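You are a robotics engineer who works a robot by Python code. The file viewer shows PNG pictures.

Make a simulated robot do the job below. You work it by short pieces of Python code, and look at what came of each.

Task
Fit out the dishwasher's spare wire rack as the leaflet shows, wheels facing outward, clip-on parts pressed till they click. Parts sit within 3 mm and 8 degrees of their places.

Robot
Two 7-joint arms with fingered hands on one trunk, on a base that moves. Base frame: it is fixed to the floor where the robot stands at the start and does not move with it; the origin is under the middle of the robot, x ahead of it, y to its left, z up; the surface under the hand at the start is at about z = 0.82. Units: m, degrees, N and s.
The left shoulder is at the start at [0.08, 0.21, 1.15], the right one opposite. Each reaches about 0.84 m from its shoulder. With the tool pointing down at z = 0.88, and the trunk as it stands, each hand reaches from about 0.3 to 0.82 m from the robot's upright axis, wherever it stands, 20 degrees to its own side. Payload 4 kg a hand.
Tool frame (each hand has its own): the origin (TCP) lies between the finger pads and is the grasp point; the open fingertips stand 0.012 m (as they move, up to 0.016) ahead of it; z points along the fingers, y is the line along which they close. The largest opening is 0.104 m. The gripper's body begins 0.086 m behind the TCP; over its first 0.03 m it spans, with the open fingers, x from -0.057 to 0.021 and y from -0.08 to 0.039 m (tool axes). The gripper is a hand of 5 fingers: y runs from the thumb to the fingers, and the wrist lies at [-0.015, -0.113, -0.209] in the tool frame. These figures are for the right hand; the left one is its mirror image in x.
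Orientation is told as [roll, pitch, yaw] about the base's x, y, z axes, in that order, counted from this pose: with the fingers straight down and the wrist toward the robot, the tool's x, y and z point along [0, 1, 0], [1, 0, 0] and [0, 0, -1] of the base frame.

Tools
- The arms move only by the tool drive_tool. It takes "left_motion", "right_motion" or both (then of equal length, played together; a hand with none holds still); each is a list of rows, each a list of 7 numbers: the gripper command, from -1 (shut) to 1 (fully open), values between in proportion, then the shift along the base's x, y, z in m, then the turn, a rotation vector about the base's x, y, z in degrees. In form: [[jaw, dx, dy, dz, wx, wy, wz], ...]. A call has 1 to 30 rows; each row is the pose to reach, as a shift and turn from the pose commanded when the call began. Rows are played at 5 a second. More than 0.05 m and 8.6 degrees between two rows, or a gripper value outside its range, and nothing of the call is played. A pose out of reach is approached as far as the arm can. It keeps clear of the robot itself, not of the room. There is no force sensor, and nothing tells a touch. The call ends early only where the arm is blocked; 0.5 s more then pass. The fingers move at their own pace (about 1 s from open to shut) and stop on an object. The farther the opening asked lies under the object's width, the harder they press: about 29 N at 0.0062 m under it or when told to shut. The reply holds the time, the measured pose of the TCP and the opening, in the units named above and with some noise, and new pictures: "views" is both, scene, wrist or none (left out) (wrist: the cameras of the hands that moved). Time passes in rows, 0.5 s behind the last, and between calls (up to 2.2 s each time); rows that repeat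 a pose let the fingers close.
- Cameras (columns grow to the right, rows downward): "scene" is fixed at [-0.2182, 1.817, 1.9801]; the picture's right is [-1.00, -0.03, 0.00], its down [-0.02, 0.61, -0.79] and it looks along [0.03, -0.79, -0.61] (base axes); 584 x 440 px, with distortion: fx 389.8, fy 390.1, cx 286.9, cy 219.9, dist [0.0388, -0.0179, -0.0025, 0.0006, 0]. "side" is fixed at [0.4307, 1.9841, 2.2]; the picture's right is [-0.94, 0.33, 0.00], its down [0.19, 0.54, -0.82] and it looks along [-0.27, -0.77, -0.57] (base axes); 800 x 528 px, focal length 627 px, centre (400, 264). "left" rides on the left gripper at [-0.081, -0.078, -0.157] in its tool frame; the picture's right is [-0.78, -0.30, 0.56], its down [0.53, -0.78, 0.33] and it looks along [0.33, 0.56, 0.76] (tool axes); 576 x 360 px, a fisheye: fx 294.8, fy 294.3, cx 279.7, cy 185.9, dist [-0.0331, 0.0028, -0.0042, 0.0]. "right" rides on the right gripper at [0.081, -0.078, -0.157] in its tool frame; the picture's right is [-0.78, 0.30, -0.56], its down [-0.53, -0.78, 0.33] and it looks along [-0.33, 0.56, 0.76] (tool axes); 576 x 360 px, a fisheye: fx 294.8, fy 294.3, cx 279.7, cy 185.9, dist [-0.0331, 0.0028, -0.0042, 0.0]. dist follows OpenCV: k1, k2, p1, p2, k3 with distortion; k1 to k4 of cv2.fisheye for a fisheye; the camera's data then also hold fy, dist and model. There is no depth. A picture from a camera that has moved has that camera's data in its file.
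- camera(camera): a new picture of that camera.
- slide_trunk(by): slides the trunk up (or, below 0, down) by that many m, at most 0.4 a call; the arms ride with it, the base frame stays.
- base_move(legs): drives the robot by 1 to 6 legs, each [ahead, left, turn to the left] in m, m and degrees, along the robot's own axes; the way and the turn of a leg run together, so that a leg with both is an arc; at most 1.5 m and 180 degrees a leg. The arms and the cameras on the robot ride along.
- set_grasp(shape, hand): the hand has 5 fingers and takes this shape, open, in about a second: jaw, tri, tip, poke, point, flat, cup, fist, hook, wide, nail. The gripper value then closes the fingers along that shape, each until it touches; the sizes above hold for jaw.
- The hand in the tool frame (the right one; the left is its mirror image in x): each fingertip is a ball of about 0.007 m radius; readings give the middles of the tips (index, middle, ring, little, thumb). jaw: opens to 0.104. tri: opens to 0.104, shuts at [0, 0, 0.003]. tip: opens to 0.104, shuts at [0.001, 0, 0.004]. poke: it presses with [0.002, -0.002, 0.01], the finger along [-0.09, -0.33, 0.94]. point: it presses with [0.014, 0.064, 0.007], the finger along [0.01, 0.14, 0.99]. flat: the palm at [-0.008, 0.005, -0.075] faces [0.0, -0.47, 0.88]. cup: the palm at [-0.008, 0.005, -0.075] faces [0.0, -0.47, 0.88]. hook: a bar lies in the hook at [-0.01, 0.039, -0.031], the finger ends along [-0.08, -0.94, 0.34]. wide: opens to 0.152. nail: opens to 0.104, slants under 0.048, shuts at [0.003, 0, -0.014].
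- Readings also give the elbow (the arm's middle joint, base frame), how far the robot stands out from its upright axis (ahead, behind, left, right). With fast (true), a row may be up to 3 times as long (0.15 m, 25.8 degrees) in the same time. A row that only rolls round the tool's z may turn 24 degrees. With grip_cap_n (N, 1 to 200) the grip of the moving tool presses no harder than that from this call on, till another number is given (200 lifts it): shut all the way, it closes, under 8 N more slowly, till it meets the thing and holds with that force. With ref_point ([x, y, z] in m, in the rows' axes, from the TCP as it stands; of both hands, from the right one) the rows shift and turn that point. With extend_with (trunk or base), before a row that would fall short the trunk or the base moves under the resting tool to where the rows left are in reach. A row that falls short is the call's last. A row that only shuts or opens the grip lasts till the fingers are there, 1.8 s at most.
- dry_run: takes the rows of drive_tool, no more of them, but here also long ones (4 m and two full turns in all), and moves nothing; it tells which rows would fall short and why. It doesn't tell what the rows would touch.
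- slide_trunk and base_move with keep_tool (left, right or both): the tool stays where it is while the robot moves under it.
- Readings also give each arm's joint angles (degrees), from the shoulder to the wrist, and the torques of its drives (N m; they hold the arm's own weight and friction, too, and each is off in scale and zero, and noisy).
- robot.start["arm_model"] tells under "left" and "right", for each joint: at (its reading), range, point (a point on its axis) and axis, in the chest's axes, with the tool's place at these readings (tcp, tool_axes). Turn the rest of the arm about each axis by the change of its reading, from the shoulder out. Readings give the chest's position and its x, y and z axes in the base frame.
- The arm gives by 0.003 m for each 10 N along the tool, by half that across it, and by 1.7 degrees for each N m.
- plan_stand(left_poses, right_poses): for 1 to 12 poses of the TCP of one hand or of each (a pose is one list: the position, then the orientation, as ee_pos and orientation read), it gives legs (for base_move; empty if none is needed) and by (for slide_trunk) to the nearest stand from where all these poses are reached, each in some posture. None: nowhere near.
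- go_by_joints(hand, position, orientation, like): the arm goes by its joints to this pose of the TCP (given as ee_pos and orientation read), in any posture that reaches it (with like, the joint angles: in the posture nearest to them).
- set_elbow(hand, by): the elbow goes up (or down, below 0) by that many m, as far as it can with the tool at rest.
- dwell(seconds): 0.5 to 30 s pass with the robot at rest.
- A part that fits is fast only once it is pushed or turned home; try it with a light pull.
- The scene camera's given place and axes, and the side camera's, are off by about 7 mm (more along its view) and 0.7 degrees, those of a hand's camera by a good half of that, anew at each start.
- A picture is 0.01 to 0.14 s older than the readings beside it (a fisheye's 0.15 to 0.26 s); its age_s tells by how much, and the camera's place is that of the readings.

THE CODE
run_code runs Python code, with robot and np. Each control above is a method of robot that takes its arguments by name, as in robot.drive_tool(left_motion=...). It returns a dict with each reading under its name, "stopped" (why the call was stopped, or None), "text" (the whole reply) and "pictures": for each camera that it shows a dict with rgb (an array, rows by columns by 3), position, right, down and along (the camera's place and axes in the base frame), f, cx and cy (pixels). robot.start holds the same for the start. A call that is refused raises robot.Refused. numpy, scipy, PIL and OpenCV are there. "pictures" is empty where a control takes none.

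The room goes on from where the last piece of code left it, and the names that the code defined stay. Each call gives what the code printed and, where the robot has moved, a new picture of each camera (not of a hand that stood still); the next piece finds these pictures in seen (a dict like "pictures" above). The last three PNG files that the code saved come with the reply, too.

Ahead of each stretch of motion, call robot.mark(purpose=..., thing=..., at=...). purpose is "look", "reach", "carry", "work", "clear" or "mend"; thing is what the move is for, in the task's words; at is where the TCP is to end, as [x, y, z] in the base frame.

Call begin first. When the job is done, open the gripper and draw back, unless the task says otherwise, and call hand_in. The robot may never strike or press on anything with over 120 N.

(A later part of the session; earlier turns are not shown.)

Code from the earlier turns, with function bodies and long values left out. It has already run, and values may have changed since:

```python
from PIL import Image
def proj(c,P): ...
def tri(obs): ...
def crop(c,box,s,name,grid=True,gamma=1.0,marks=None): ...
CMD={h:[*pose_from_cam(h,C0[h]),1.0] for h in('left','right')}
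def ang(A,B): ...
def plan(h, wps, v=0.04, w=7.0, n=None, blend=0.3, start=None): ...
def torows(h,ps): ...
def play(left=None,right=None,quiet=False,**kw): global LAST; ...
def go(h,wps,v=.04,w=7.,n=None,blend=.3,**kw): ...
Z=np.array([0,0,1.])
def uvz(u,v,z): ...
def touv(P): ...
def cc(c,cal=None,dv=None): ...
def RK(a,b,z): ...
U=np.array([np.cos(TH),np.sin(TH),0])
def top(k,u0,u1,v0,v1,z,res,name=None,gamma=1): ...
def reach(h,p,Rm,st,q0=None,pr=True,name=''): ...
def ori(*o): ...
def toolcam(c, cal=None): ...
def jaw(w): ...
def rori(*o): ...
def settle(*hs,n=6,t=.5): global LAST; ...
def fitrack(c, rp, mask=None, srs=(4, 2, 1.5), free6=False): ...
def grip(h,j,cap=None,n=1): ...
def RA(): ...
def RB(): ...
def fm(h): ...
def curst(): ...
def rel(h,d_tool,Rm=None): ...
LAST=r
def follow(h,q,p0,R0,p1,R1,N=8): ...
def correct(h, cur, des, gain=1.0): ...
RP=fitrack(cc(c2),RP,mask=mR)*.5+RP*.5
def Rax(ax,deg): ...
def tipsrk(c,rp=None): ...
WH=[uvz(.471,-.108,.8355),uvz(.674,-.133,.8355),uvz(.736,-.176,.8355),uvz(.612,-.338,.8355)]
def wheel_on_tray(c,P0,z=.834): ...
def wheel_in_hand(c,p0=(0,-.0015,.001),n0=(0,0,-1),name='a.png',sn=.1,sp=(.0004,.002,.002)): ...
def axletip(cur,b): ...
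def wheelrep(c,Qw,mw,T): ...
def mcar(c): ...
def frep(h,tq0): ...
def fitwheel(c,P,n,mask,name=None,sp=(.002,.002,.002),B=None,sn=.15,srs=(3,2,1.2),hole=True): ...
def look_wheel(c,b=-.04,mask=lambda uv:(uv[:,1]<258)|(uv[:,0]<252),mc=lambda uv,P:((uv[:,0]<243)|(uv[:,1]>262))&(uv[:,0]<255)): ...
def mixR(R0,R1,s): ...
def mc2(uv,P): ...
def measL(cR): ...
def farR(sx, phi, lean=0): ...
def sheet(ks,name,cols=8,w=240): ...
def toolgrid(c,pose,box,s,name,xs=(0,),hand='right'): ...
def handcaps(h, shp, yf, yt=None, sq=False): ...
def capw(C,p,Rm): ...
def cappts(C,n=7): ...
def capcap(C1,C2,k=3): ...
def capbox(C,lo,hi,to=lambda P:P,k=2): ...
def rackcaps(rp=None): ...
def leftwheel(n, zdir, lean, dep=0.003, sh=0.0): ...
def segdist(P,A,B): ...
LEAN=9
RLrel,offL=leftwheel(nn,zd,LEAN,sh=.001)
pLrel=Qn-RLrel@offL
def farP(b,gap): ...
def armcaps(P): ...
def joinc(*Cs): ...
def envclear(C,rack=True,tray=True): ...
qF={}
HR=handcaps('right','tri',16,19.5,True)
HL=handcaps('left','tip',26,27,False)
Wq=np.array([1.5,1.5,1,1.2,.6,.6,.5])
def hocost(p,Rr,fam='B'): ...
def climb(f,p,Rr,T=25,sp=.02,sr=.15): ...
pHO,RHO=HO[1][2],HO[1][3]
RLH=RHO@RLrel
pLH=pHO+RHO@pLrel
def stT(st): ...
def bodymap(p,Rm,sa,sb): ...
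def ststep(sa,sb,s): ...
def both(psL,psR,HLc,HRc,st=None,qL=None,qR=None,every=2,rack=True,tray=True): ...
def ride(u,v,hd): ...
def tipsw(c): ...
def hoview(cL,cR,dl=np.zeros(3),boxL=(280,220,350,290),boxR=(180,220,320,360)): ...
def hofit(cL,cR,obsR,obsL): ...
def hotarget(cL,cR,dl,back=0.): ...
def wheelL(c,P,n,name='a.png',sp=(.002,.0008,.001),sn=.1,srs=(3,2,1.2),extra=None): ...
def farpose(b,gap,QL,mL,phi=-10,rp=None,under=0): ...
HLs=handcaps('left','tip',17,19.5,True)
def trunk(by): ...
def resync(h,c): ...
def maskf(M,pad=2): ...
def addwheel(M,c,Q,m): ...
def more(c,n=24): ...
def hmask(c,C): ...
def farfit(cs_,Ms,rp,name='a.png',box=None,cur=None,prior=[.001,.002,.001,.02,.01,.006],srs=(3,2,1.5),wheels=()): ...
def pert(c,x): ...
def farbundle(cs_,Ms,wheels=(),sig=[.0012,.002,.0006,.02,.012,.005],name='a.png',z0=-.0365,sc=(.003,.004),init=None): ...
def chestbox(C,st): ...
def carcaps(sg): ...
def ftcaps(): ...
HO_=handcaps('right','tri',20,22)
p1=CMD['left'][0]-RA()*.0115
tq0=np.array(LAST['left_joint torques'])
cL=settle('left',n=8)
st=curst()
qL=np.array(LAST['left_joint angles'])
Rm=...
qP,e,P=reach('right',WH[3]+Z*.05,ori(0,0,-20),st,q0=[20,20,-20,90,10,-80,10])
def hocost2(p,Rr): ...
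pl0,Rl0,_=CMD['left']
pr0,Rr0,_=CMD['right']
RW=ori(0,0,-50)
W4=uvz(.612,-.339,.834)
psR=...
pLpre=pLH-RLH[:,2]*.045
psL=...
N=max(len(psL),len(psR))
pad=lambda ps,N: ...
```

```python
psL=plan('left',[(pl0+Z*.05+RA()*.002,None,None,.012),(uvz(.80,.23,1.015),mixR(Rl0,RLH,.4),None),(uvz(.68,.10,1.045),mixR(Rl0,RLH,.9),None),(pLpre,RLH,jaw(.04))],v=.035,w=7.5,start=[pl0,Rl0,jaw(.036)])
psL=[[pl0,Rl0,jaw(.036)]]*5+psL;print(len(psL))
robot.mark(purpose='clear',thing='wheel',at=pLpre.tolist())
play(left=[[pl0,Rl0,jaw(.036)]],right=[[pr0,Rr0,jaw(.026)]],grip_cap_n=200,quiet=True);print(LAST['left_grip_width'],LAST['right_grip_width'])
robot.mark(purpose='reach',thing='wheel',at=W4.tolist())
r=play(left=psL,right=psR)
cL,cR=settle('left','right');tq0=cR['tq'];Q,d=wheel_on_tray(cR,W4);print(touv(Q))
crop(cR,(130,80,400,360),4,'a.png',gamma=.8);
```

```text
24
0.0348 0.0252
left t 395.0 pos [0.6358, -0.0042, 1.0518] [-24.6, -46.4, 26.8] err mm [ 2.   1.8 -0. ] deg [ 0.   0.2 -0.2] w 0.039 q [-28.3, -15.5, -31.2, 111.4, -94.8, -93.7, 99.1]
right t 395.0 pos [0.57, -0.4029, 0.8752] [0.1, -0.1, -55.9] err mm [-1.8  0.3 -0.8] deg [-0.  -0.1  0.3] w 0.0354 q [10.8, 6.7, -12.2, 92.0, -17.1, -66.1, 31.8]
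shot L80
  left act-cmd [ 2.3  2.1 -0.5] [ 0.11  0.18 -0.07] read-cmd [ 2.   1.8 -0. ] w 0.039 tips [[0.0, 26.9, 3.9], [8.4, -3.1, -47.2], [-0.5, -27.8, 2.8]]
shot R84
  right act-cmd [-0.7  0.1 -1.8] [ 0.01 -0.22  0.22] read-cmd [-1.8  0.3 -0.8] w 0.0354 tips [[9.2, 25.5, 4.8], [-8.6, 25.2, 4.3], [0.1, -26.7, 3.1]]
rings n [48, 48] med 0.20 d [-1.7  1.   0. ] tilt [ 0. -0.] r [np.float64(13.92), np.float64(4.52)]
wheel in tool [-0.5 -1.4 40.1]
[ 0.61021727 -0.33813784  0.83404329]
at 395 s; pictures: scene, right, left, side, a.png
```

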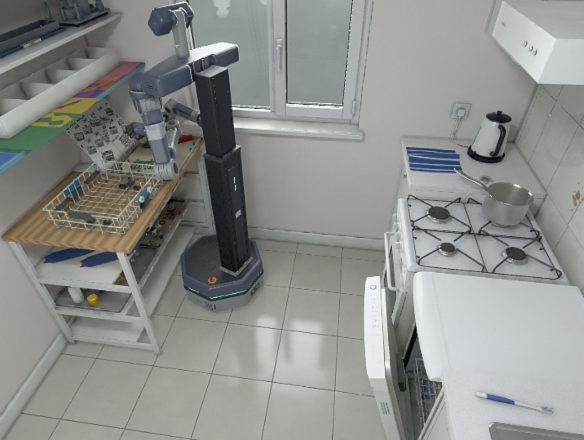

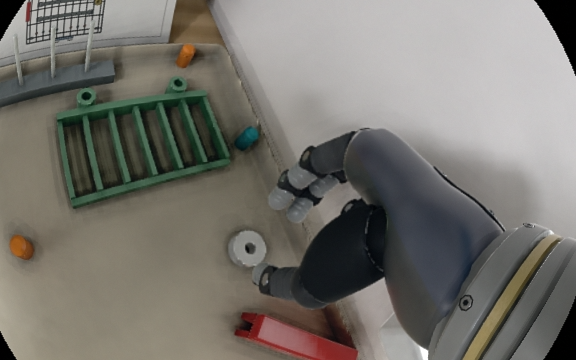

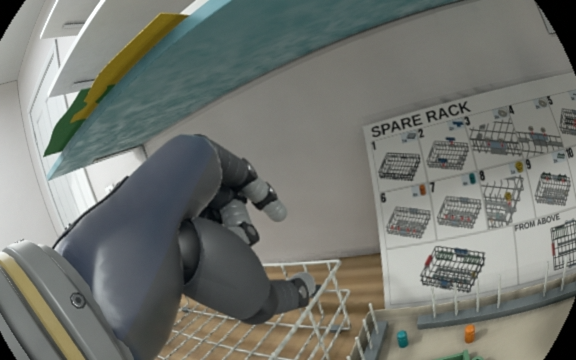

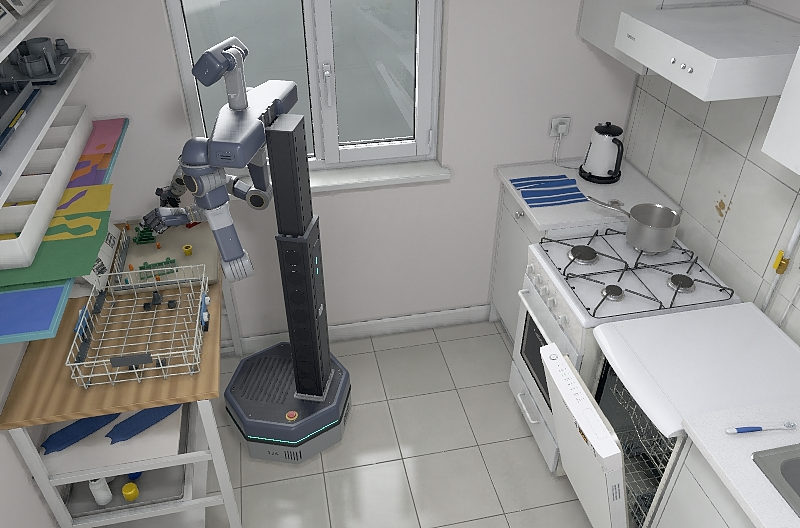

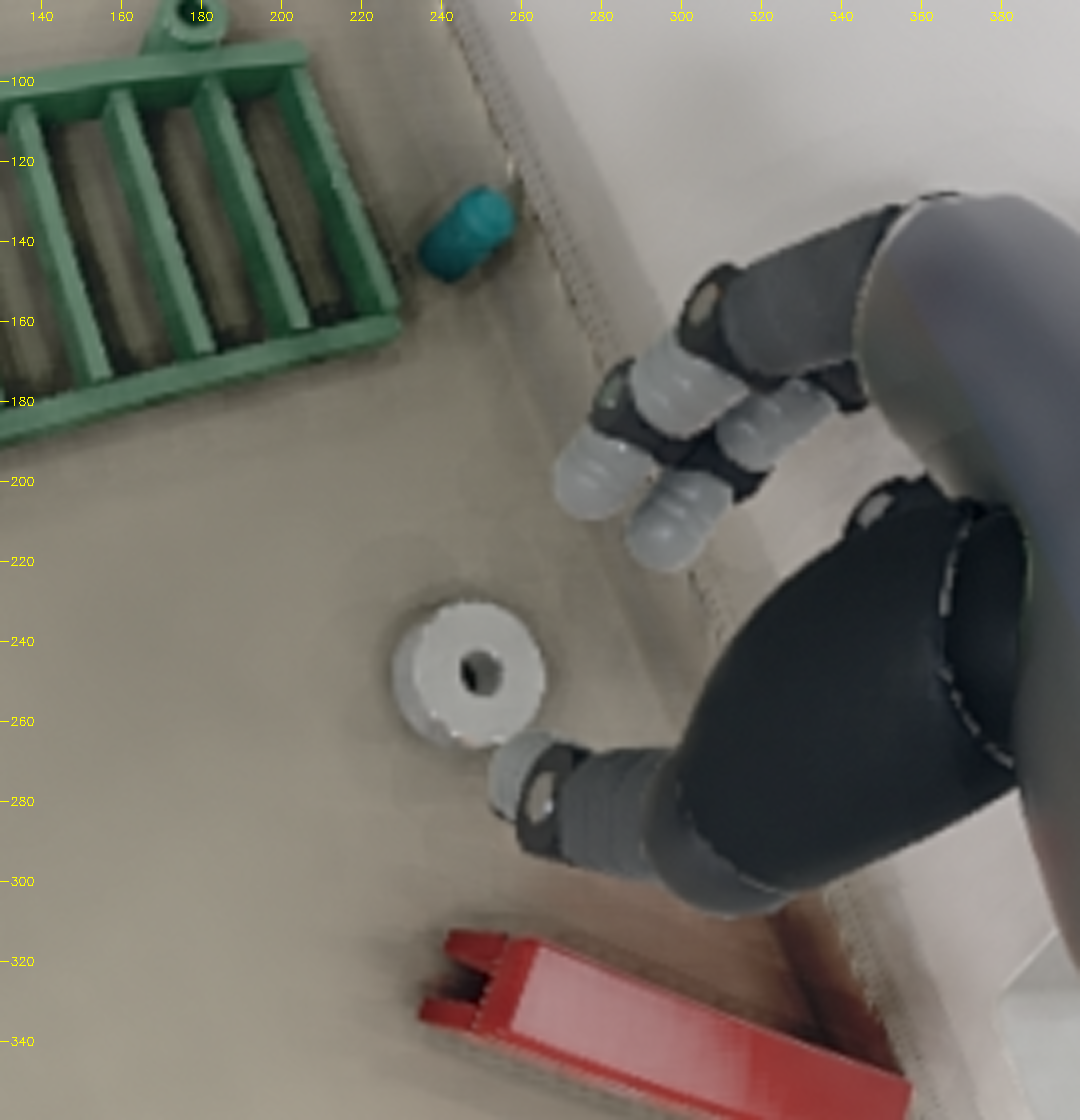

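```python
p=rel('right',d-np.array([0,0,.0003]))
robot.mark(purpose='reach',thing='wheel',at=p.tolist())
go('right',[(p,None,None)],v=.016);frep('right',tq0)
grip('right',-1,12);print(np.array(LAST['right_fingertips'])[[0,1,4]]*1e3)
if LAST['right_grip_width']>.014:
    p0,R0_,_=CMD['right']
    psR=plan('right',[(p0+Z*.04,None,None,.018),(uvz(.63,-.22,.95),mixR(R0_,RHO,.3),None),(pHO,RHO,None)],v=.04,w=7)
    oL,oR=both([CMD['left']],psR,handcaps('left','tip',27),HR,tray=False,every=3)
    robot.mark(purpose='carry',thing='wheel',at=pHO.tolist())
    play(right=psR)
    cL,cR=settle('left','right');Qw,mw=wheel_in_hand(cR,(0,-.0015,.001),name='c.png')
    hoview(cL,cR,np.zeros(3));print(proj(cc(cR),tipsw(cL)[[0,4]]),proj(cc(cL),tipsw(cR)[[1,4]]))
```

```text
right t 396.7 pos [0.5686, -0.4043, 0.8367] [-0.1, 0.1, -55.9] err mm [-2.  -2.   0.5] deg [0.  0.1 0.3] w 0.0358 q [10.7, 5.8, -12.0, 85.5, -18.5, -59.3, 34.0]
  F(a,b,z) [ 1.4 -0.6  2. ] err [-1.6 -2.3  0.5] w 0.0358
right t 397.4 pos [0.5682, -0.404, 0.8358] [-0.1, 0.3, -56.0] err mm [-2.4 -1.7 -0.4] deg [0.2 0.3 0.2] w 0.019 q [10.7, 5.8, -12.0, 85.6, -18.4, -59.6, 33.9]
[[  8.3  17.3   4.3]
 [ -8.5  16.7   4.1]
 [  0.7 -21.6   3.6]]
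0 L [-23. -16. -36. 110. -96. -93.  99.] 22 (91, 'rack') R [ 10.   6. -12.  85. -19. -60.  35.] 55 (9, 'table') ('cam', 'fore', 127.6)
3 L [  -9.  -19.  -45.  110. -100.  -87.  100.] 28 (105, 'rack') R [  9.   8. -12.  94. -14. -70.  32.] 45 (56, 'table') ('cam', 'fore', 114.5)
6 L [   0.  -23.  -50.  110. -103.  -83.  101.] 32 (105, 'rack') R [  5.  12. -13. 102.   2. -86.  34.] 29 (98, 'shelf') ('cam', 'fore', 94.5)
9 L [   4.  -24.  -52.  110. -104.  -80.  101.] 35 (105, 'rack') R [  2.  15. -16. 102.  19. -89.  43.] 26 (63, 'shelf') ('cam', 'fore', 75.8)
12 L [   5.  -25.  -52.  110. -105.  -80.  102.] 35 (105, 'rack') R [ -2.  17. -21.  97.  36. -81.  51.] 34 (44, 'shelf') ('th0', 'th0', 48.7)
15 L [   5.  -25.  -53.  110. -105.  -79.  102.] 36 (105, 'rack') R [ -5.  20. -25.  90.  48. -71.  52.] 44 (40, 'shelf') ('th0', 'th1', 14.9)
right t 401.1 pos [0.6718, -0.0131, 1.021] [64.3, 28.6, -11.8] err mm [-1.2  0.7 -0.6] deg [ 0.1 -0.1 -0. ] w 0.0175 q [-13.9, 17.8, -14.2, 91.3, 45.4, -72.9, 50.5]
shot L81
  left act-cmd [ 2.5  2.5 -0.5] [ 0.08  0.18 -0.08] read-cmd [ 2.2  2.2 -0.1] w 0.039 tips [[0.0, 26.9, 3.9], [8.4, -3.1, -47.2], [-0.5, -27.8, 2.8]]
shot R85
  right act-cmd [-1.4 -0.3 -0.3] [-0.04  0.07 -0.07] read-cmd [-1.3  0.4 -0.1] w 0.0175 tips [[10.3, 15.6, 3.7], [-8.8, 15.2, 2.6], [0.0, -18.4, 2.8]]
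wheel [31, 28, 13] med 0.31 [ 0.7 -0.2  1.6] [ 0.04   0.036 -0.999] sd [ 0.3  0.4  0.7 10.5 21.1]
[[208.81014454 264.6596393 ]
 [280.55788828 313.4454094 ]] [[338.88840477 264.21744224]
 [311.3692483  257.04973443]]
at 402 s; pictures: scene, right, side, c.png, a.png, b.png
```

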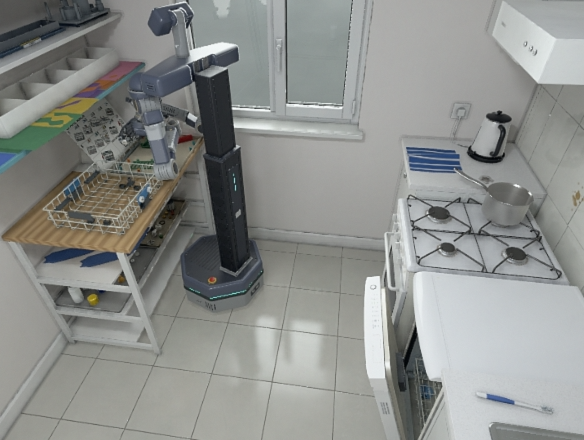

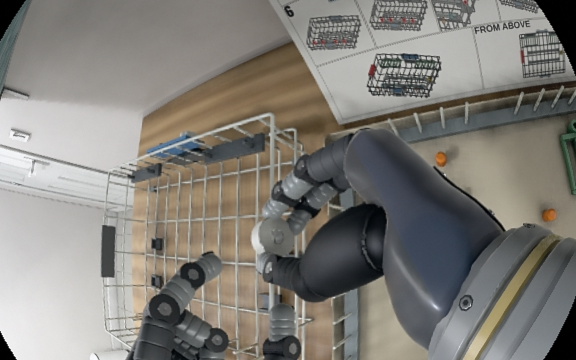

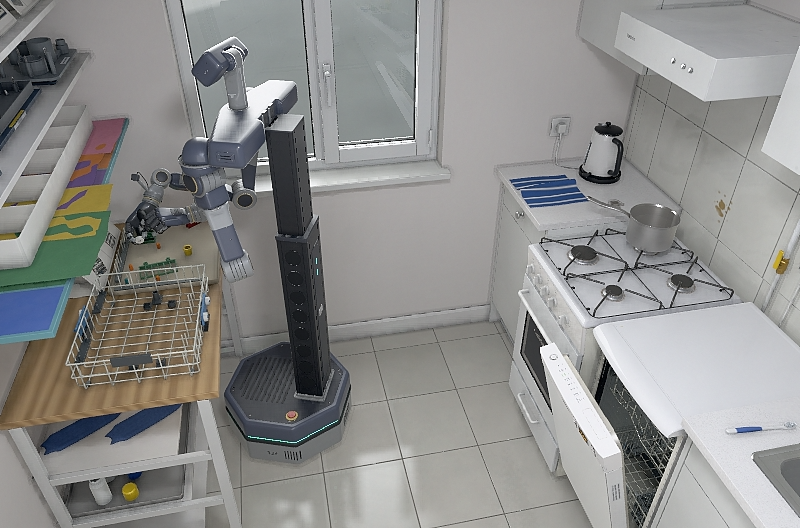

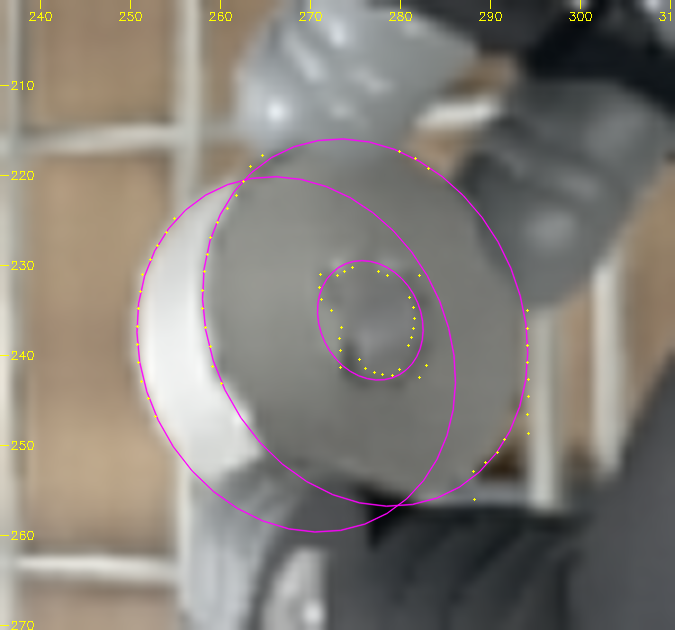

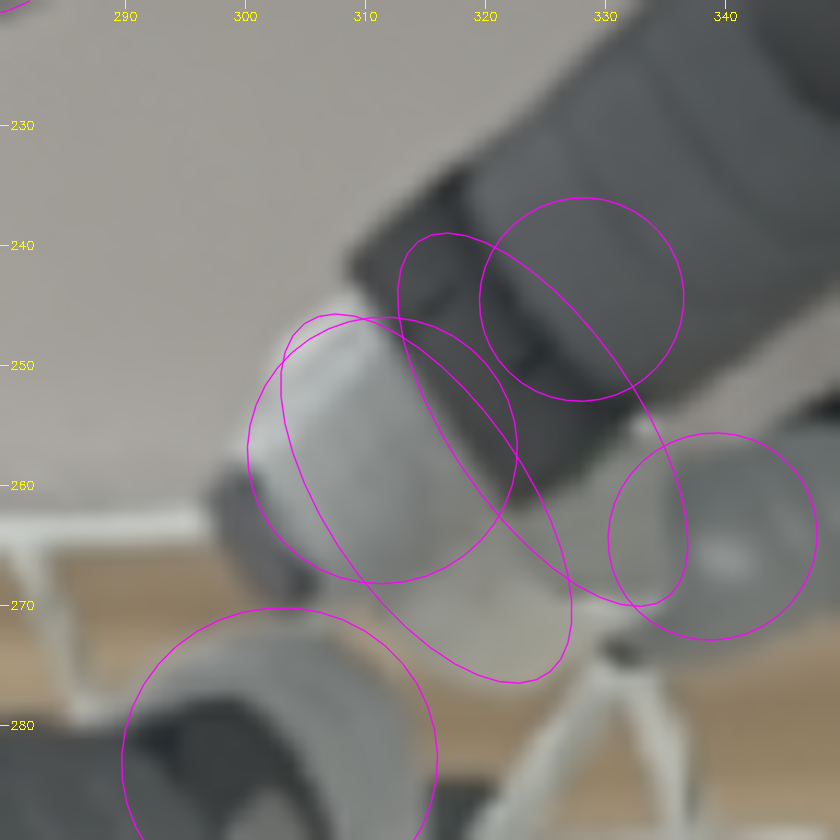

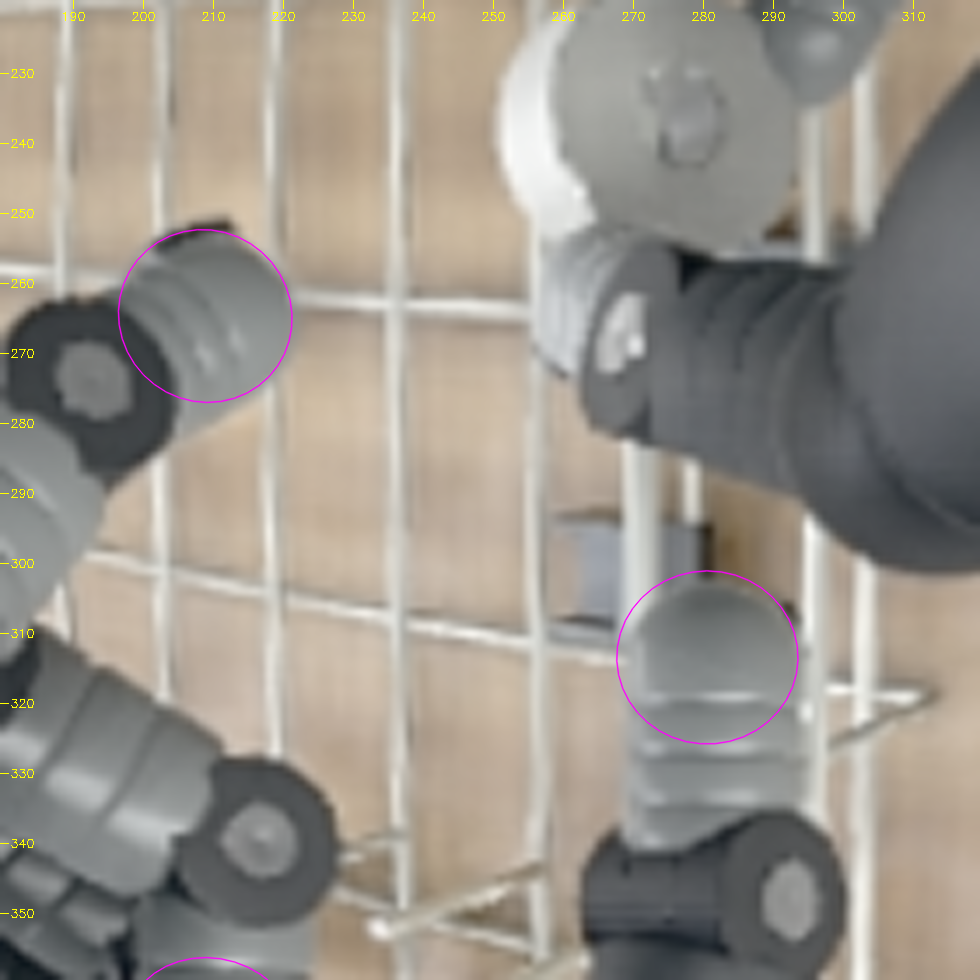

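```python
dl=hofit(cL,cR,[(0,(209.3,265.4)),(4,(282.1,315.5))],[(1,(336,266.3)),(4,(309.7,259.7))])
Qw=np.array([.0005,-.0006,.0011]);mw=np.array([.02,.01,-1]);mw/=np.linalg.norm(mw)
def hotarget(cL,cR,dl,back=0.,dep=.0027):
    tpR,tRR=cR['pose'];Pw,nw=tpR+tRR@Qw,tRR@mw;zd=tRR@np.array([np.cos(np.radians(97)),np.sin(np.radians(97)),0]);zd-=nw*(zd@nw);zd/=np.linalg.norm(zd)
    Rm,off=leftwheel(nw,zd,LEAN,dep=dep,sh=.0003);des=(Pw-Rm@off-Rm[:,2]*back,Rm)
    print('clear',capcap(capw(HR,tpR,tRR),capw(handcaps('left','tip',27,28),*des),3),'turn',round(ang(Rm,cL['pose'][1]),1))
    return correct('left',(cL['pose'][0]+dl,cL['pose'][1]),des)
p,Rm=hotarget(cL,cR,dl);print(((p-CMD['left'][0])@CMD['left'][1]*1e3).round(1))
robot.mark(purpose='reach',thing='wheel',at=p.tolist())
go('left',[(p-Rm[:,2]*.012,Rm,None),(p,Rm,None,.005)],v=.012)
cL,cR=settle('left','right')
hoview(cL,cR,dl,boxL=(250,190,330,300),boxR=(220,190,330,310));print(proj(cc(cR),tipsw(cL)[[0,4]]+dl),proj(cc(cL),tipsw(cR)[[1,4]]-dl))
```

```text
dl [-0.8 -2.6  2.2] in left [-3.   0.3 -1.8] [-0.1  0.3  0.2 -0.3  0.7  0.2 -0.4 -0. ]
clear [('th0', 'md1', 2.8), ('th0', 'md0', 3.8), ('ix0', 'ix0', 8.4)] turn 1.3
[ 0.5 -3.  44.9]
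left t 403.4 pos [0.6676, -0.0076, 1.0218] [-25.7, -45.8, 28.9] err mm [0.8 2.1 0.3] deg [-0.1  0.1  0.1] w 0.039 q [-25.5, -14.0, -26.2, 105.4, -92.1, -87.9, 104.8]
shot L82
  left act-cmd [1.9 3.1 0.4] [-0.12  0.02  0.33] read-cmd [0.8 2.2 0.5] w 0.039 tips [[0.0, 26.9, 3.9], [8.4, -3.1, -47.2], [-0.5, -27.8, 2.8]]
shot R86
  right act-cmd [-1.4 -0.3 -0.4] [-0.05  0.08 -0.07] read-cmd [-1.4  0.4 -0.2] w 0.0176 tips [[9.0, 16.7, 4.2], [-7.4, 14.9, 4.3], [0.0, -18.4, 2.8]]
[[240.99076351 213.70419878]
 [303.54294768 261.11029703]] [[308.43891816 256.19473128]
 [274.08192169 246.28476879]]
at 404 s; pictures: scene, left, side, a.png, b.png
```

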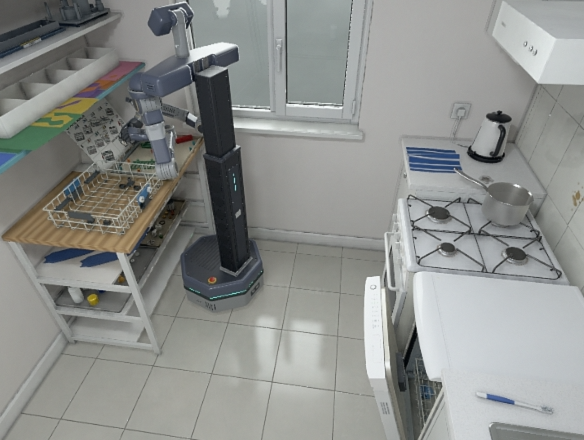

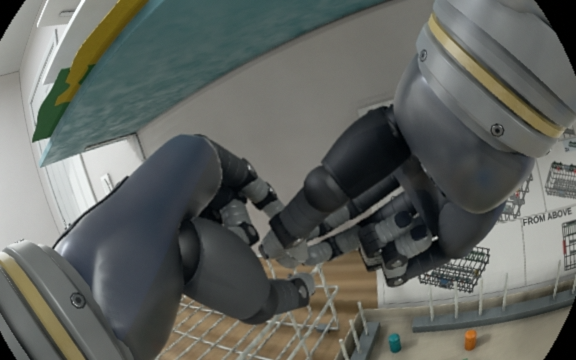

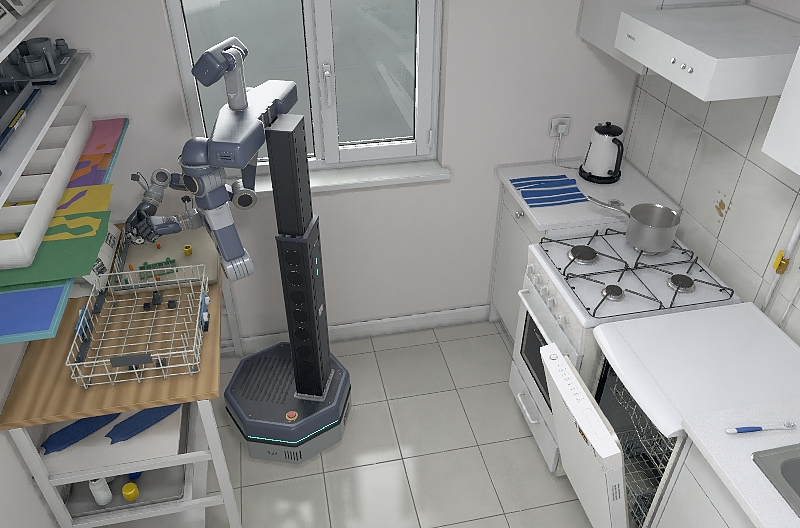

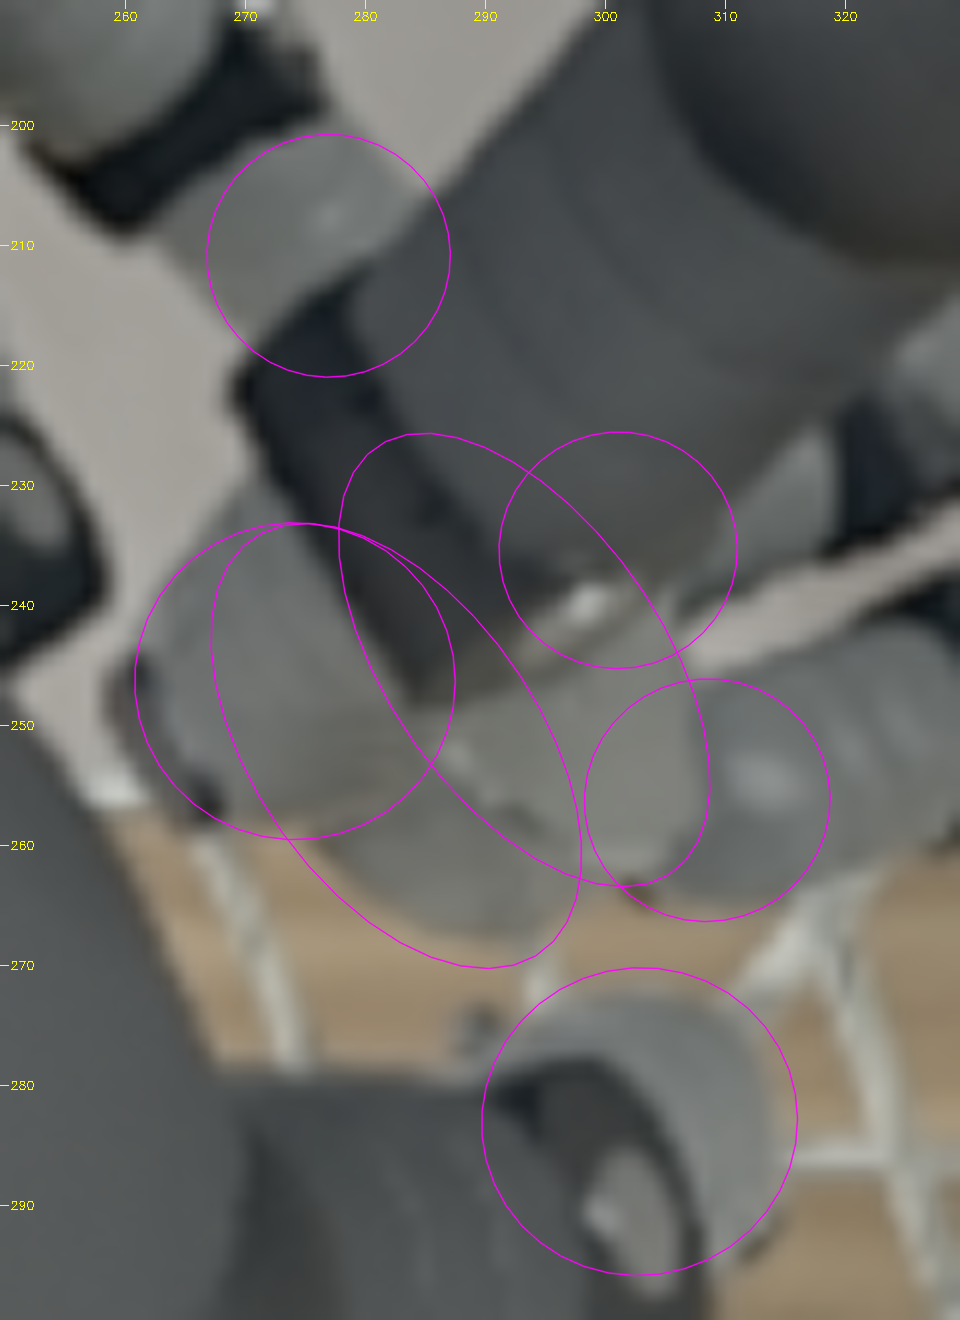

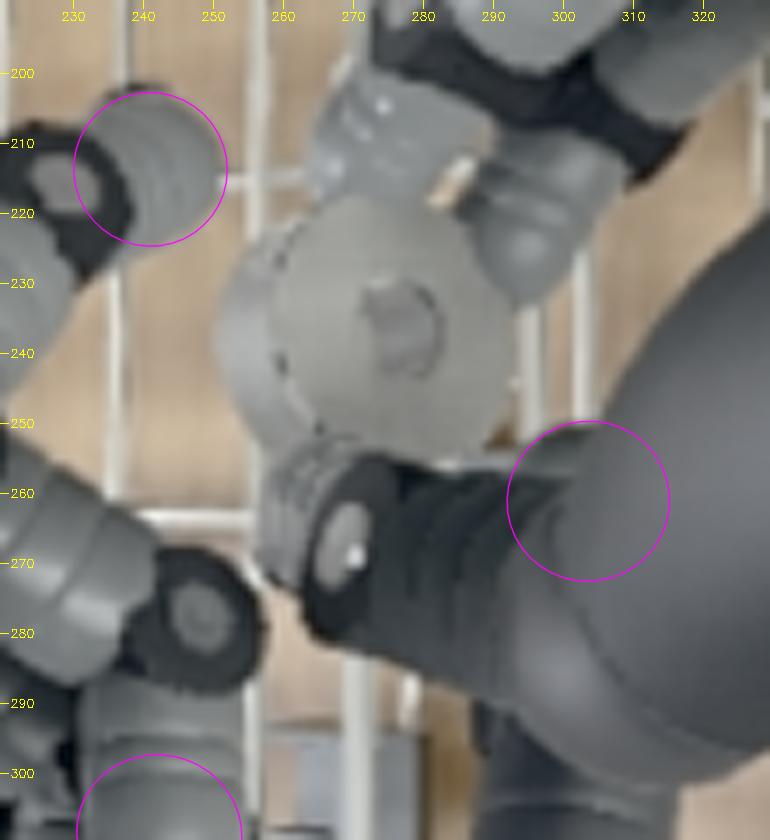

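```python
dl=hofit(cL,cR,[(0,(240.7,214))],[(1,(309.3,255)),(4,(274.5,244.3))])
Pw,nw=cR['pose'][0]+cR['pose'][1]@Qw,cR['pose'][1]@mw
print('ball depth under the outer face',((Pw-(tipsw(cL)[[0,4]]+dl))@nw*1e3).round(1))
p,Rm=hotarget(cL,cR,dl);print(((p-CMD['left'][0])@CMD['left'][1]*1e3).round(1))
tp,tR=cL['pose'];Qe=(Pw-dl-tp)@tR;me=nw@tR;print(Qe*1e3,me)
Q3,m3=wheelL(cL,Qe,me,name='a.png',sp=(.001,.001,.0005),sn=.05,extra=lambda uv:(uv[:,1]>252)|((uv[:,0]>304)&(uv[:,1]>244)))
print('depth',((Q3-cL['tips'][[0,4]])@m3*1e3).round(1))
```

```text
dl [-0.6 -1.6  1.1] in left [-1.7 -0.1 -1. ] [ 0.2 -0.1 -0.1 -0.3  0.3  0.3]
ball depth under the outer face [4.5 3.5]
clear [('th0', 'md1', 2.8), ('th0', 'md0', 3.8), ('ix0', 'ix0', 8.4)] turn 0.5
[-1.6 -0.2  0.3]
[-4.35103792 -0.76326445  3.62363339] [-0.98735666 -0.00596976 -0.15840197]
wheel [26, 0, 14] med 0.20 [-4.1 -0.5  3.6] [-0.99  -0.084 -0.111] sd [ 0.3  0.2  0.5 22.3 16.1] tips [[0.0, 26.9, 3.9], [-0.5, -27.8, 2.8]]
depth [6.4 1.2]
at 404 s; pictures: a.png
```

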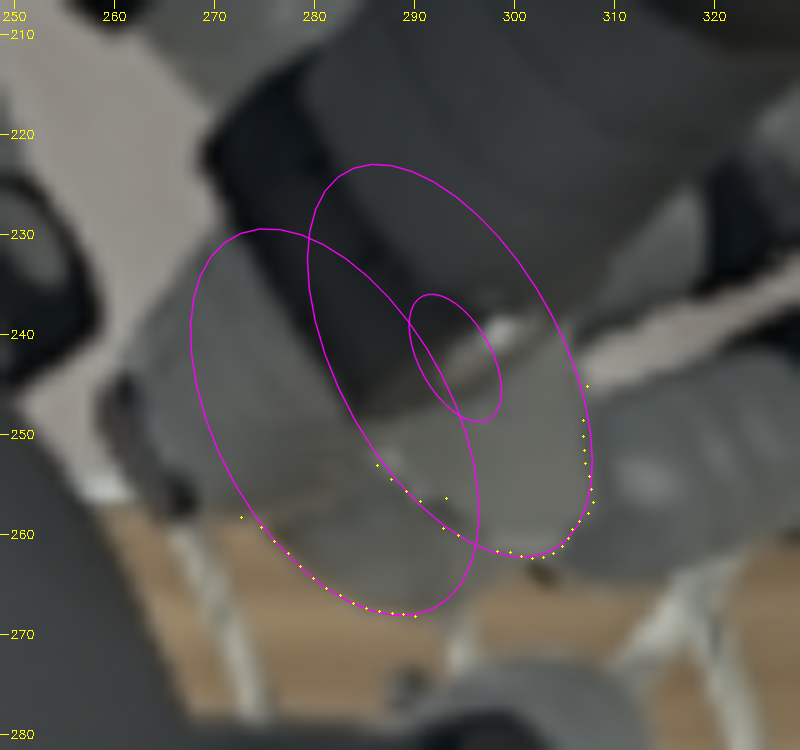

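```python
grip('left',-1,12);print(np.array(LAST['left_fingertips'])[[0,4]]*1e3)
if .017<LAST['left_grip_width']<.027:
    p=rel('right',[0,.004,-.05])
    robot.mark(purpose='clear',thing='wheel',at=p.tolist())
    grip('right',jaw(.034),200)
    go('right',[(rel('right',[0,0.001,-.02]),None,None,.01),(p,None,None)],v=.02)
    cL,cR=settle('left','right');QL,mL_=wheelL(cL,(-.004,-.001,.0035),(-.98,0,-.18),name='a.png')
    print('depth',((QL-cL['tips'][[0,4]])@mL_*1e3).round(1))
    tp,tR=cL['pose'];Pw=tp+dl+tR@QL;nw=tR@mL_
    Q2,m2,o=fitwheel(cc(cR),Pw,nw,lambda uv:(np.linalg.norm(uv-[262,272],axis=1)>16),sp=(.002,.002,.002),sn=.1);Image.fromarray(o).save('b.png')
    P3,e=tri([(cc(cR),proj(cc(cR),Q2)),(dict(cc(cL),position=cc(cL)['position']+dl),proj(toolcam(cL),QL))]);print('triangulated',((P3-tp-dl)@tR*1e3).round(1),e,(m2@tR).round(3))
```

```text
left t 405.4 pos [0.6674, -0.0074, 1.0218] [-25.8, -45.9, 29.0] err mm [0.6 2.3 0.3] deg [-0.1 -0.1  0.1] w 0.0235 q [-25.5, -14.0, -26.2, 105.3, -92.2, -88.1, 104.9]
[[  0.   17.1   4.1]
 [  0.7 -18.5   2.2]]
right t 406.9 pos [0.6715, -0.0143, 1.0194] [64.3, 28.6, -11.9] err mm [-1.5 -0.5 -2.2] deg [ 0.1 -0.1 -0.1] w 0.0327 q [-13.8, 17.8, -14.2, 91.4, 45.4, -73.0, 50.6]
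right t 408.6 pos [0.6774, -0.0614, 1.0392] [64.3, 28.6, -11.9] err mm [-0.  -0.7  0.4] deg [ 0.1 -0.1 -0.1] w 0.0328 q [-9.0, 21.2, -11.3, 90.6, 48.7, -79.9, 47.0]
shot L83
  left act-cmd [-0.1  2.4  0.1] [-0.14 -0.04  0.31] read-cmd [ 0.5  1.7 -0.7] w 0.022 tips [[0.0, 17.1, 4.1], [7.6, -1.6, -58.0], [0.1, -19.4, 2.9]]
shot R87
  right act-cmd [ 0.8  0.2 -0.5] [-0.03 -0.01 -0.07] read-cmd [-0.2 -0.5  0.3] w 0.0328 tips [[7.8, 24.2, 3.1], [-7.9, 24.1, 4.0], [-0.8, -26.3, 2.8]]
wheel [55, 32, 5] med 0.20 [-4.  -1.   3.7] [-0.983  0.004 -0.184] sd [0.4 0.3 0.7 8.2 7.6] tips [[0.0, 17.1, 4.1], [0.1, -19.4, 2.9]]
depth [3.9 3.9]
triangulated [-3.7 -0.7  4.1] [[0.1, -0.0], [-0.1, -0.1]] [-0.996 -0.025 -0.089]
at 409 s; pictures: scene, right, left, side, a.png, x.png, b.png
```

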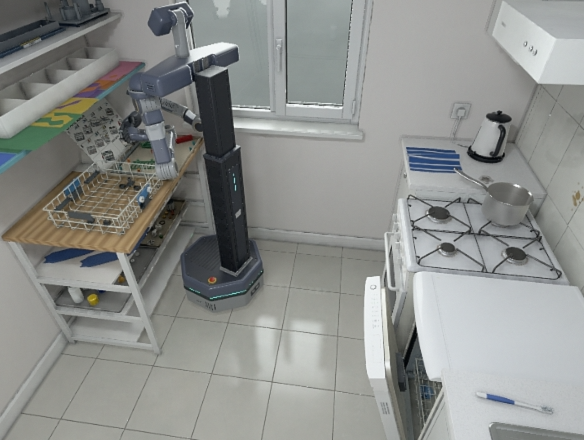

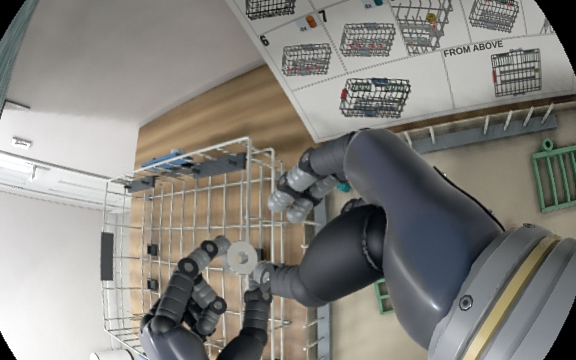

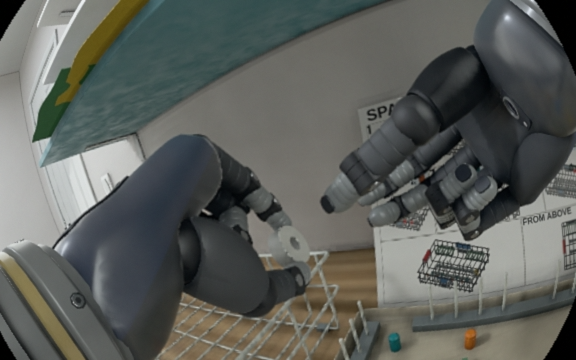

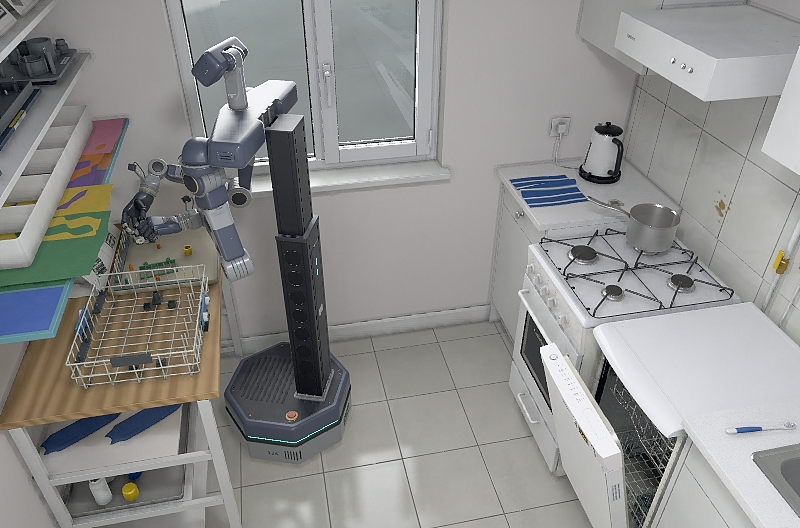

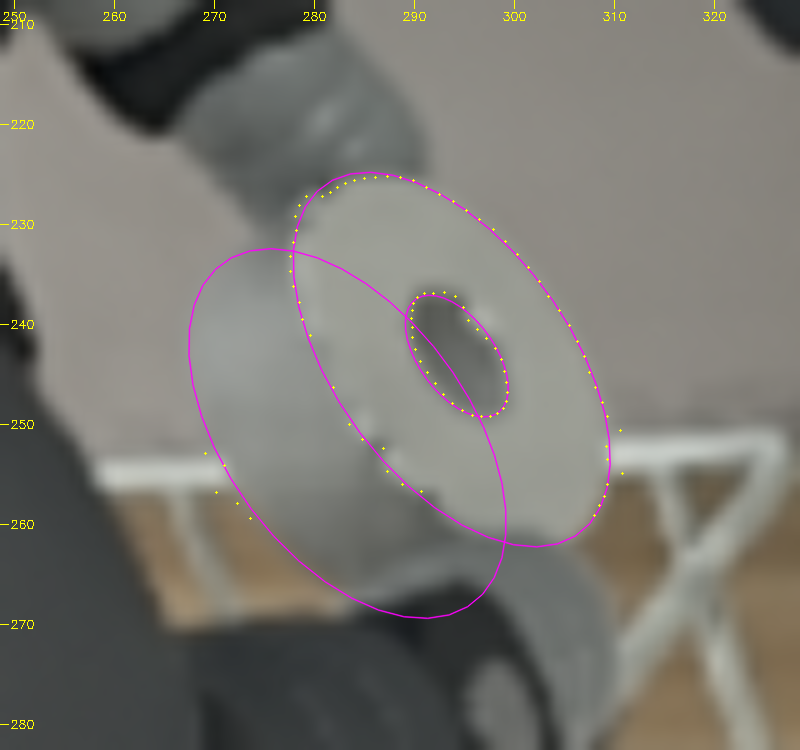

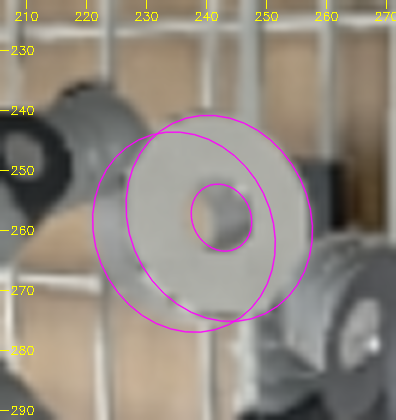

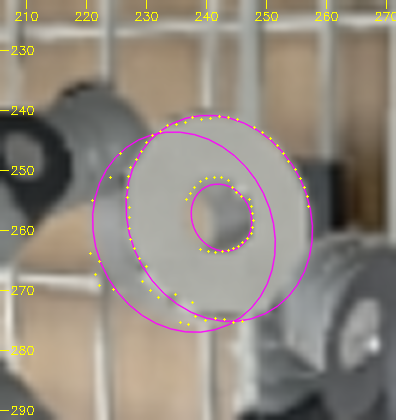

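```python
QL=np.array([-.0039,-.0009,.0036]);mL_=np.array([-.985,-.005,-.172]);mL_/=np.linalg.norm(mL_)
rp_=fitrack(cc(cR),RP+np.r_[-.005,0,np.zeros(len(RP)-2)],mask=lambda uv,P:maskf(hmask(cR,HR))(uv)&(uv[:,1]<230));RP[:2]=rp_[:2];RP[3]=rp_[3]
pF,RFm=farpose(.04,.008,QL,mL_,phi=-8,under=0);pl0,Rl0,_=CMD['left'];pr0,Rr0,_=CMD['right']
psL=plan('left',[(uvz(.78,.25,1.015),mixR(Rl0,RFm,.55),None),(pF+Z*.06-RA()*.003,RFm,None),(pF+Z*.035,RFm,None,.015)],v=.035,w=7)
RBr=Rax(RB(),-10)@rori(20,0,0);pBr=RK(-.176,-.14,.104)-RBr@[0,0,.002]
psR=plan('right',[(uvz(.58,-.10,1.02),mixR(Rr0,RBr,.4),None,.022),(uvz(.475,.02,.985),mixR(Rr0,RBr,.85),None,.022),(pBr+Z*.028-RB()*.012,RBr,jaw(.03)),(pBr+Z*.016,RBr,None,.012)],v=.03,w=7)
print(len(psL),len(psR));oL,oR=both(psL,psR,HLs,HO_,tray=False)
for gap in(.008,-.012):
    p_,R_=farpose(.04,gap,QL,mL_,phi=-8);print(capcap(capw(HLs,p_,R_),joinc(rackcaps(),(['w3'],RK(.1935,-.04,.0795)[None],RK(.1935,-.04,.0795)[None],np.array([.015]))),3))
N=max(len(psL),len(psR));print(robot.dry_run(left_motion=torows('left',pad(psL,N)),right_motion=torows('right',pad(psR,N)))['text'])
```

```text
fitrack n 287 med 0.17 uvz [0.6514 0.3479 0.8292] yaw -9.03 []
16 24
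0 L [-21. -14. -28. 105. -91. -87. 104.] 28 (74, 'rack') R [ -7.  21. -13.  91.  49. -80.  46.] 35 (22, 'shelf') ('th1', 'th0', 41.6)
2 L [ -9. -13. -29. 110. -83. -86.  97.] 29 (55, 'rack') R [  1.  17. -17.  97.  47. -83.  41.] 32 (42, 'shelf') ('cam', 'th2', 36.2)
4 L [  3.  -6. -27. 112. -71. -89.  88.] 26 (53, 'rack') R [  9.  12. -20. 104.  46. -86.  34.] 29 (76, 'shelf') ('cam', 'ix0', 100.0)
6 L [  9.   4. -20. 109. -60. -94.  79.] 21 (29, 'rack') R [ 16.   7. -21. 111.  43. -89.  25.] 26 (115, 'shelf') ('fore', 'ix0', 163.7)
8 L [  7.  15.  -6.  99. -54. -99.  73.] 16 (22, 'rack') R [ 17.  -1. -21. 118.  38. -88.  17.] 27 (155, 'shelf') ('fore', 'ix0', 208.6)
10 L [  3.  28.  14.  83. -57. -98.  68.] 17 (31, 'rack') R [ 12. -13. -22. 125.  30. -81.  12.] 22 (168, 'table') ('elbow', 'th0', 177.7)
12 L [  4.  44.  32.  61. -69. -94.  68.] 21 (17, 'rack') R [  4. -25. -24. 131.  18. -69.  10.] 16 (145, 'rack') ('elbow', 'ix1', 144.0)
14 L [  2.  48.  43.  53. -77. -88.  71.] 27 (5, 'rack') R [ -4. -34. -30. 132.   1. -56.  15.] 15 (109, 'rack') ('elbow', 'ix2', 120.2)
16 L [ -0.  50.  50.  53. -82. -85.  71.] 30 (6, 'rack') R [ -8. -35. -44. 127. -21. -50.  31.] 20 (61, 'rack') ('elbow', 'palm', 85.4)
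18 L [ -2.  52.  55.  53. -86. -83.  71.] 32 (6, 'rack') R [ -5. -30. -61. 118. -40. -54.  48.] 29 (15, 'rack') ('elbow', 'palm', 66.7)
20 L [ -3.  53.  59.  53. -89. -82.  71.] 33 (6, 'rack') R [  9. -25. -84. 107. -51. -59.  59.] 40 (6, 'rack') ('elbow', 'palm', 80.8)
22 L [ -3.  54.  61.  53. -91. -81.  71.] 34 (6, 'rack') R [ 16. -29. -90. 100. -56. -55.  62.] 37 (-6, 'rack') ('elbow', 'palm', 99.1)
23 L [ -3.  54.  61.  53. -91. -81.  71.] 34 (6, 'rack') R [ 17. -29. -90.  99. -57. -55.  62.] 37 (-8, 'rack') ('elbow', 'palm', 102.6)
[('rg2', 'top', 14.8), ('rg1', 'top', 15.6), ('md2', 'top', 23.0)]
[('md2', 'top', 6.8), ('md1', 'top', 7.6), ('th1', 'top', 8.2)]
every row is in reach
left fingertips at the last pose, as now bent (base frame): [[0.905, 0.3, 0.947], [0.904, 0.272, 1.006], [0.888, 0.27, 1.015], [0.876, 0.27, 1.022], [0.9, 0.264, 0.943]]
right fingertips at the last pose, as now bent (base frame): [[0.513, 0.169, 0.953], [0.512, 0.154, 0.948], [0.467, 0.124, 0.992], [0.463, 0.112, 0.994], [0.464, 0.168, 0.943]]
at 409 s; pictures: scene, side
```

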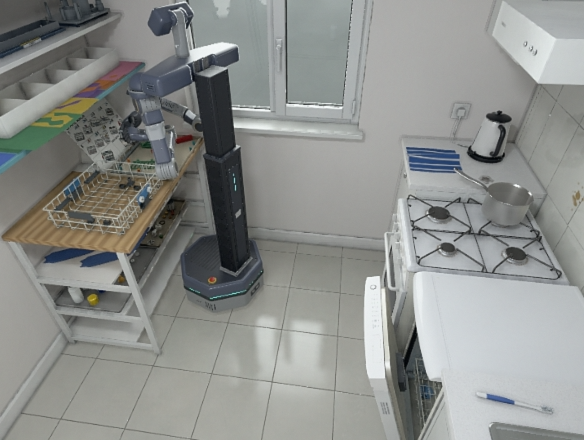

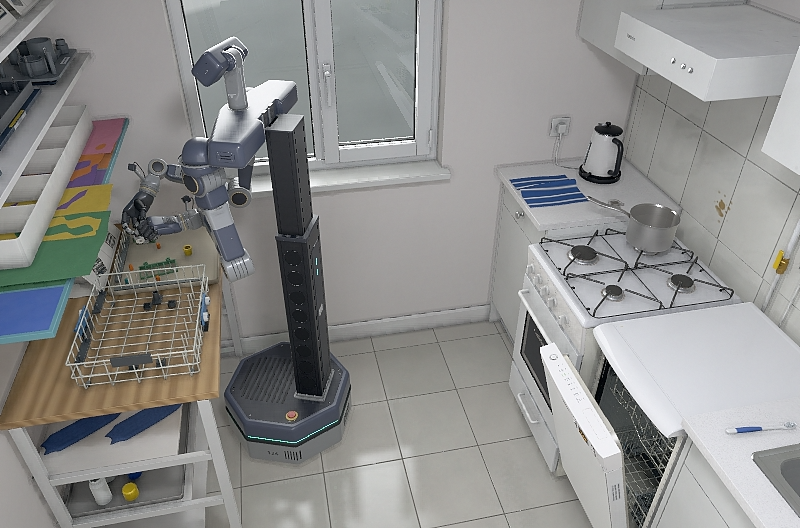

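```python
robot.mark(purpose='carry',thing='wheel',at=pF.tolist())
r=play(left=psL,right=psR);print(touv(r['left_elbow']))
cL,cR=settle('left','right',n=16);Q2,m2=wheelL(cL,QL,mL_,name='b.png')
Mr=hmask(cR,HO_);rp_=fitrack(cc(cR),RP,mask=maskf(Mr));print(tipsrk(cR,rp_));RP[:2]=rp_[:2];RP[3]=rp_[3]
M=addwheel(hmask(cL,HLs),cL,Q2,m2);cA,MA=cL,M
cur3=farbundle([cL],[M],wheels=(-.04,));wheelrep(cL,QL,mL_,axletip(cur3,.04))
```

```text
left t 415.6 pos [0.9018, 0.2818, 0.9473] [10.0, -8.1, 81.3] err mm [-1.3  0.2 -0.3] deg [0.1 0.1 0.1] w 0.0211 q [16.4, 43.0, 10.5, 54.0, -53.7, -98.6, 75.7]
right t 415.6 pos [0.4875, 0.1663, 0.9507] [19.8, -9.8, -9.1] err mm [-1.5  2.2  0. ] deg [-0.2  0.2 -0.1] w 0.0295 q [16.8, -35.2, -86.2, 99.5, -60.1, -50.6, 58.5]
[0.58442437 0.21827449 1.0896    ]
shot L84
  left act-cmd [-0.8  1.4 -1.3] [0.15 0.09 0.07] read-cmd [-1.3  0.2 -0.4] w 0.0211 tips [[-0.9, 16.6, 4.6], [8.3, -1.2, -59.0], [-1.0, -18.8, 3.0]]
shot R88
  right act-cmd [-0.8  1.5  1.1] [-0.18  0.21 -0.26] read-cmd [-1.4  2.2  0. ] w 0.0295 tips [[7.5, 21.4, 3.4], [-8.7, 21.6, 4.7], [0.1, -23.9, 3.2]]
wheel [53, 32, 18] med 0.26 [-4.9 -0.4  4.1] [-0.981  0.047 -0.189] sd [0.3 0.3 0.6 9.9 8.9] tips [[-0.9, 16.6, 4.6], [-1.0, -18.8, 3.0]]
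fitrack n 722 med 0.11 uvz [0.6514 0.3464 0.8291] yaw -8.98 []
[[-156.3, -129.5, 125.6], [-155.1, -144.4, 119.0], [-200.6, -136.4, 115.6]]
fitrack n 59 med 0.12 uvz [0.6497 0.3453 0.8282] yaw -9.06 []
n [123] [37] med 0.11 carrier [ 0.8 -0.  -0.2] [-0.1  0.2 -0. ] bias px 0.05
  cam [1.4 2.1 0.3] [-0.17  0.05  0.12]
  sd tip [0.73 2.11 0.77]
hole - tip (a,b,z) [ 7.5  4.5 34.3] axis [ 1.     0.001 -0.002]
at 416 s; pictures: scene, right, left, side, b.png, a.png
```

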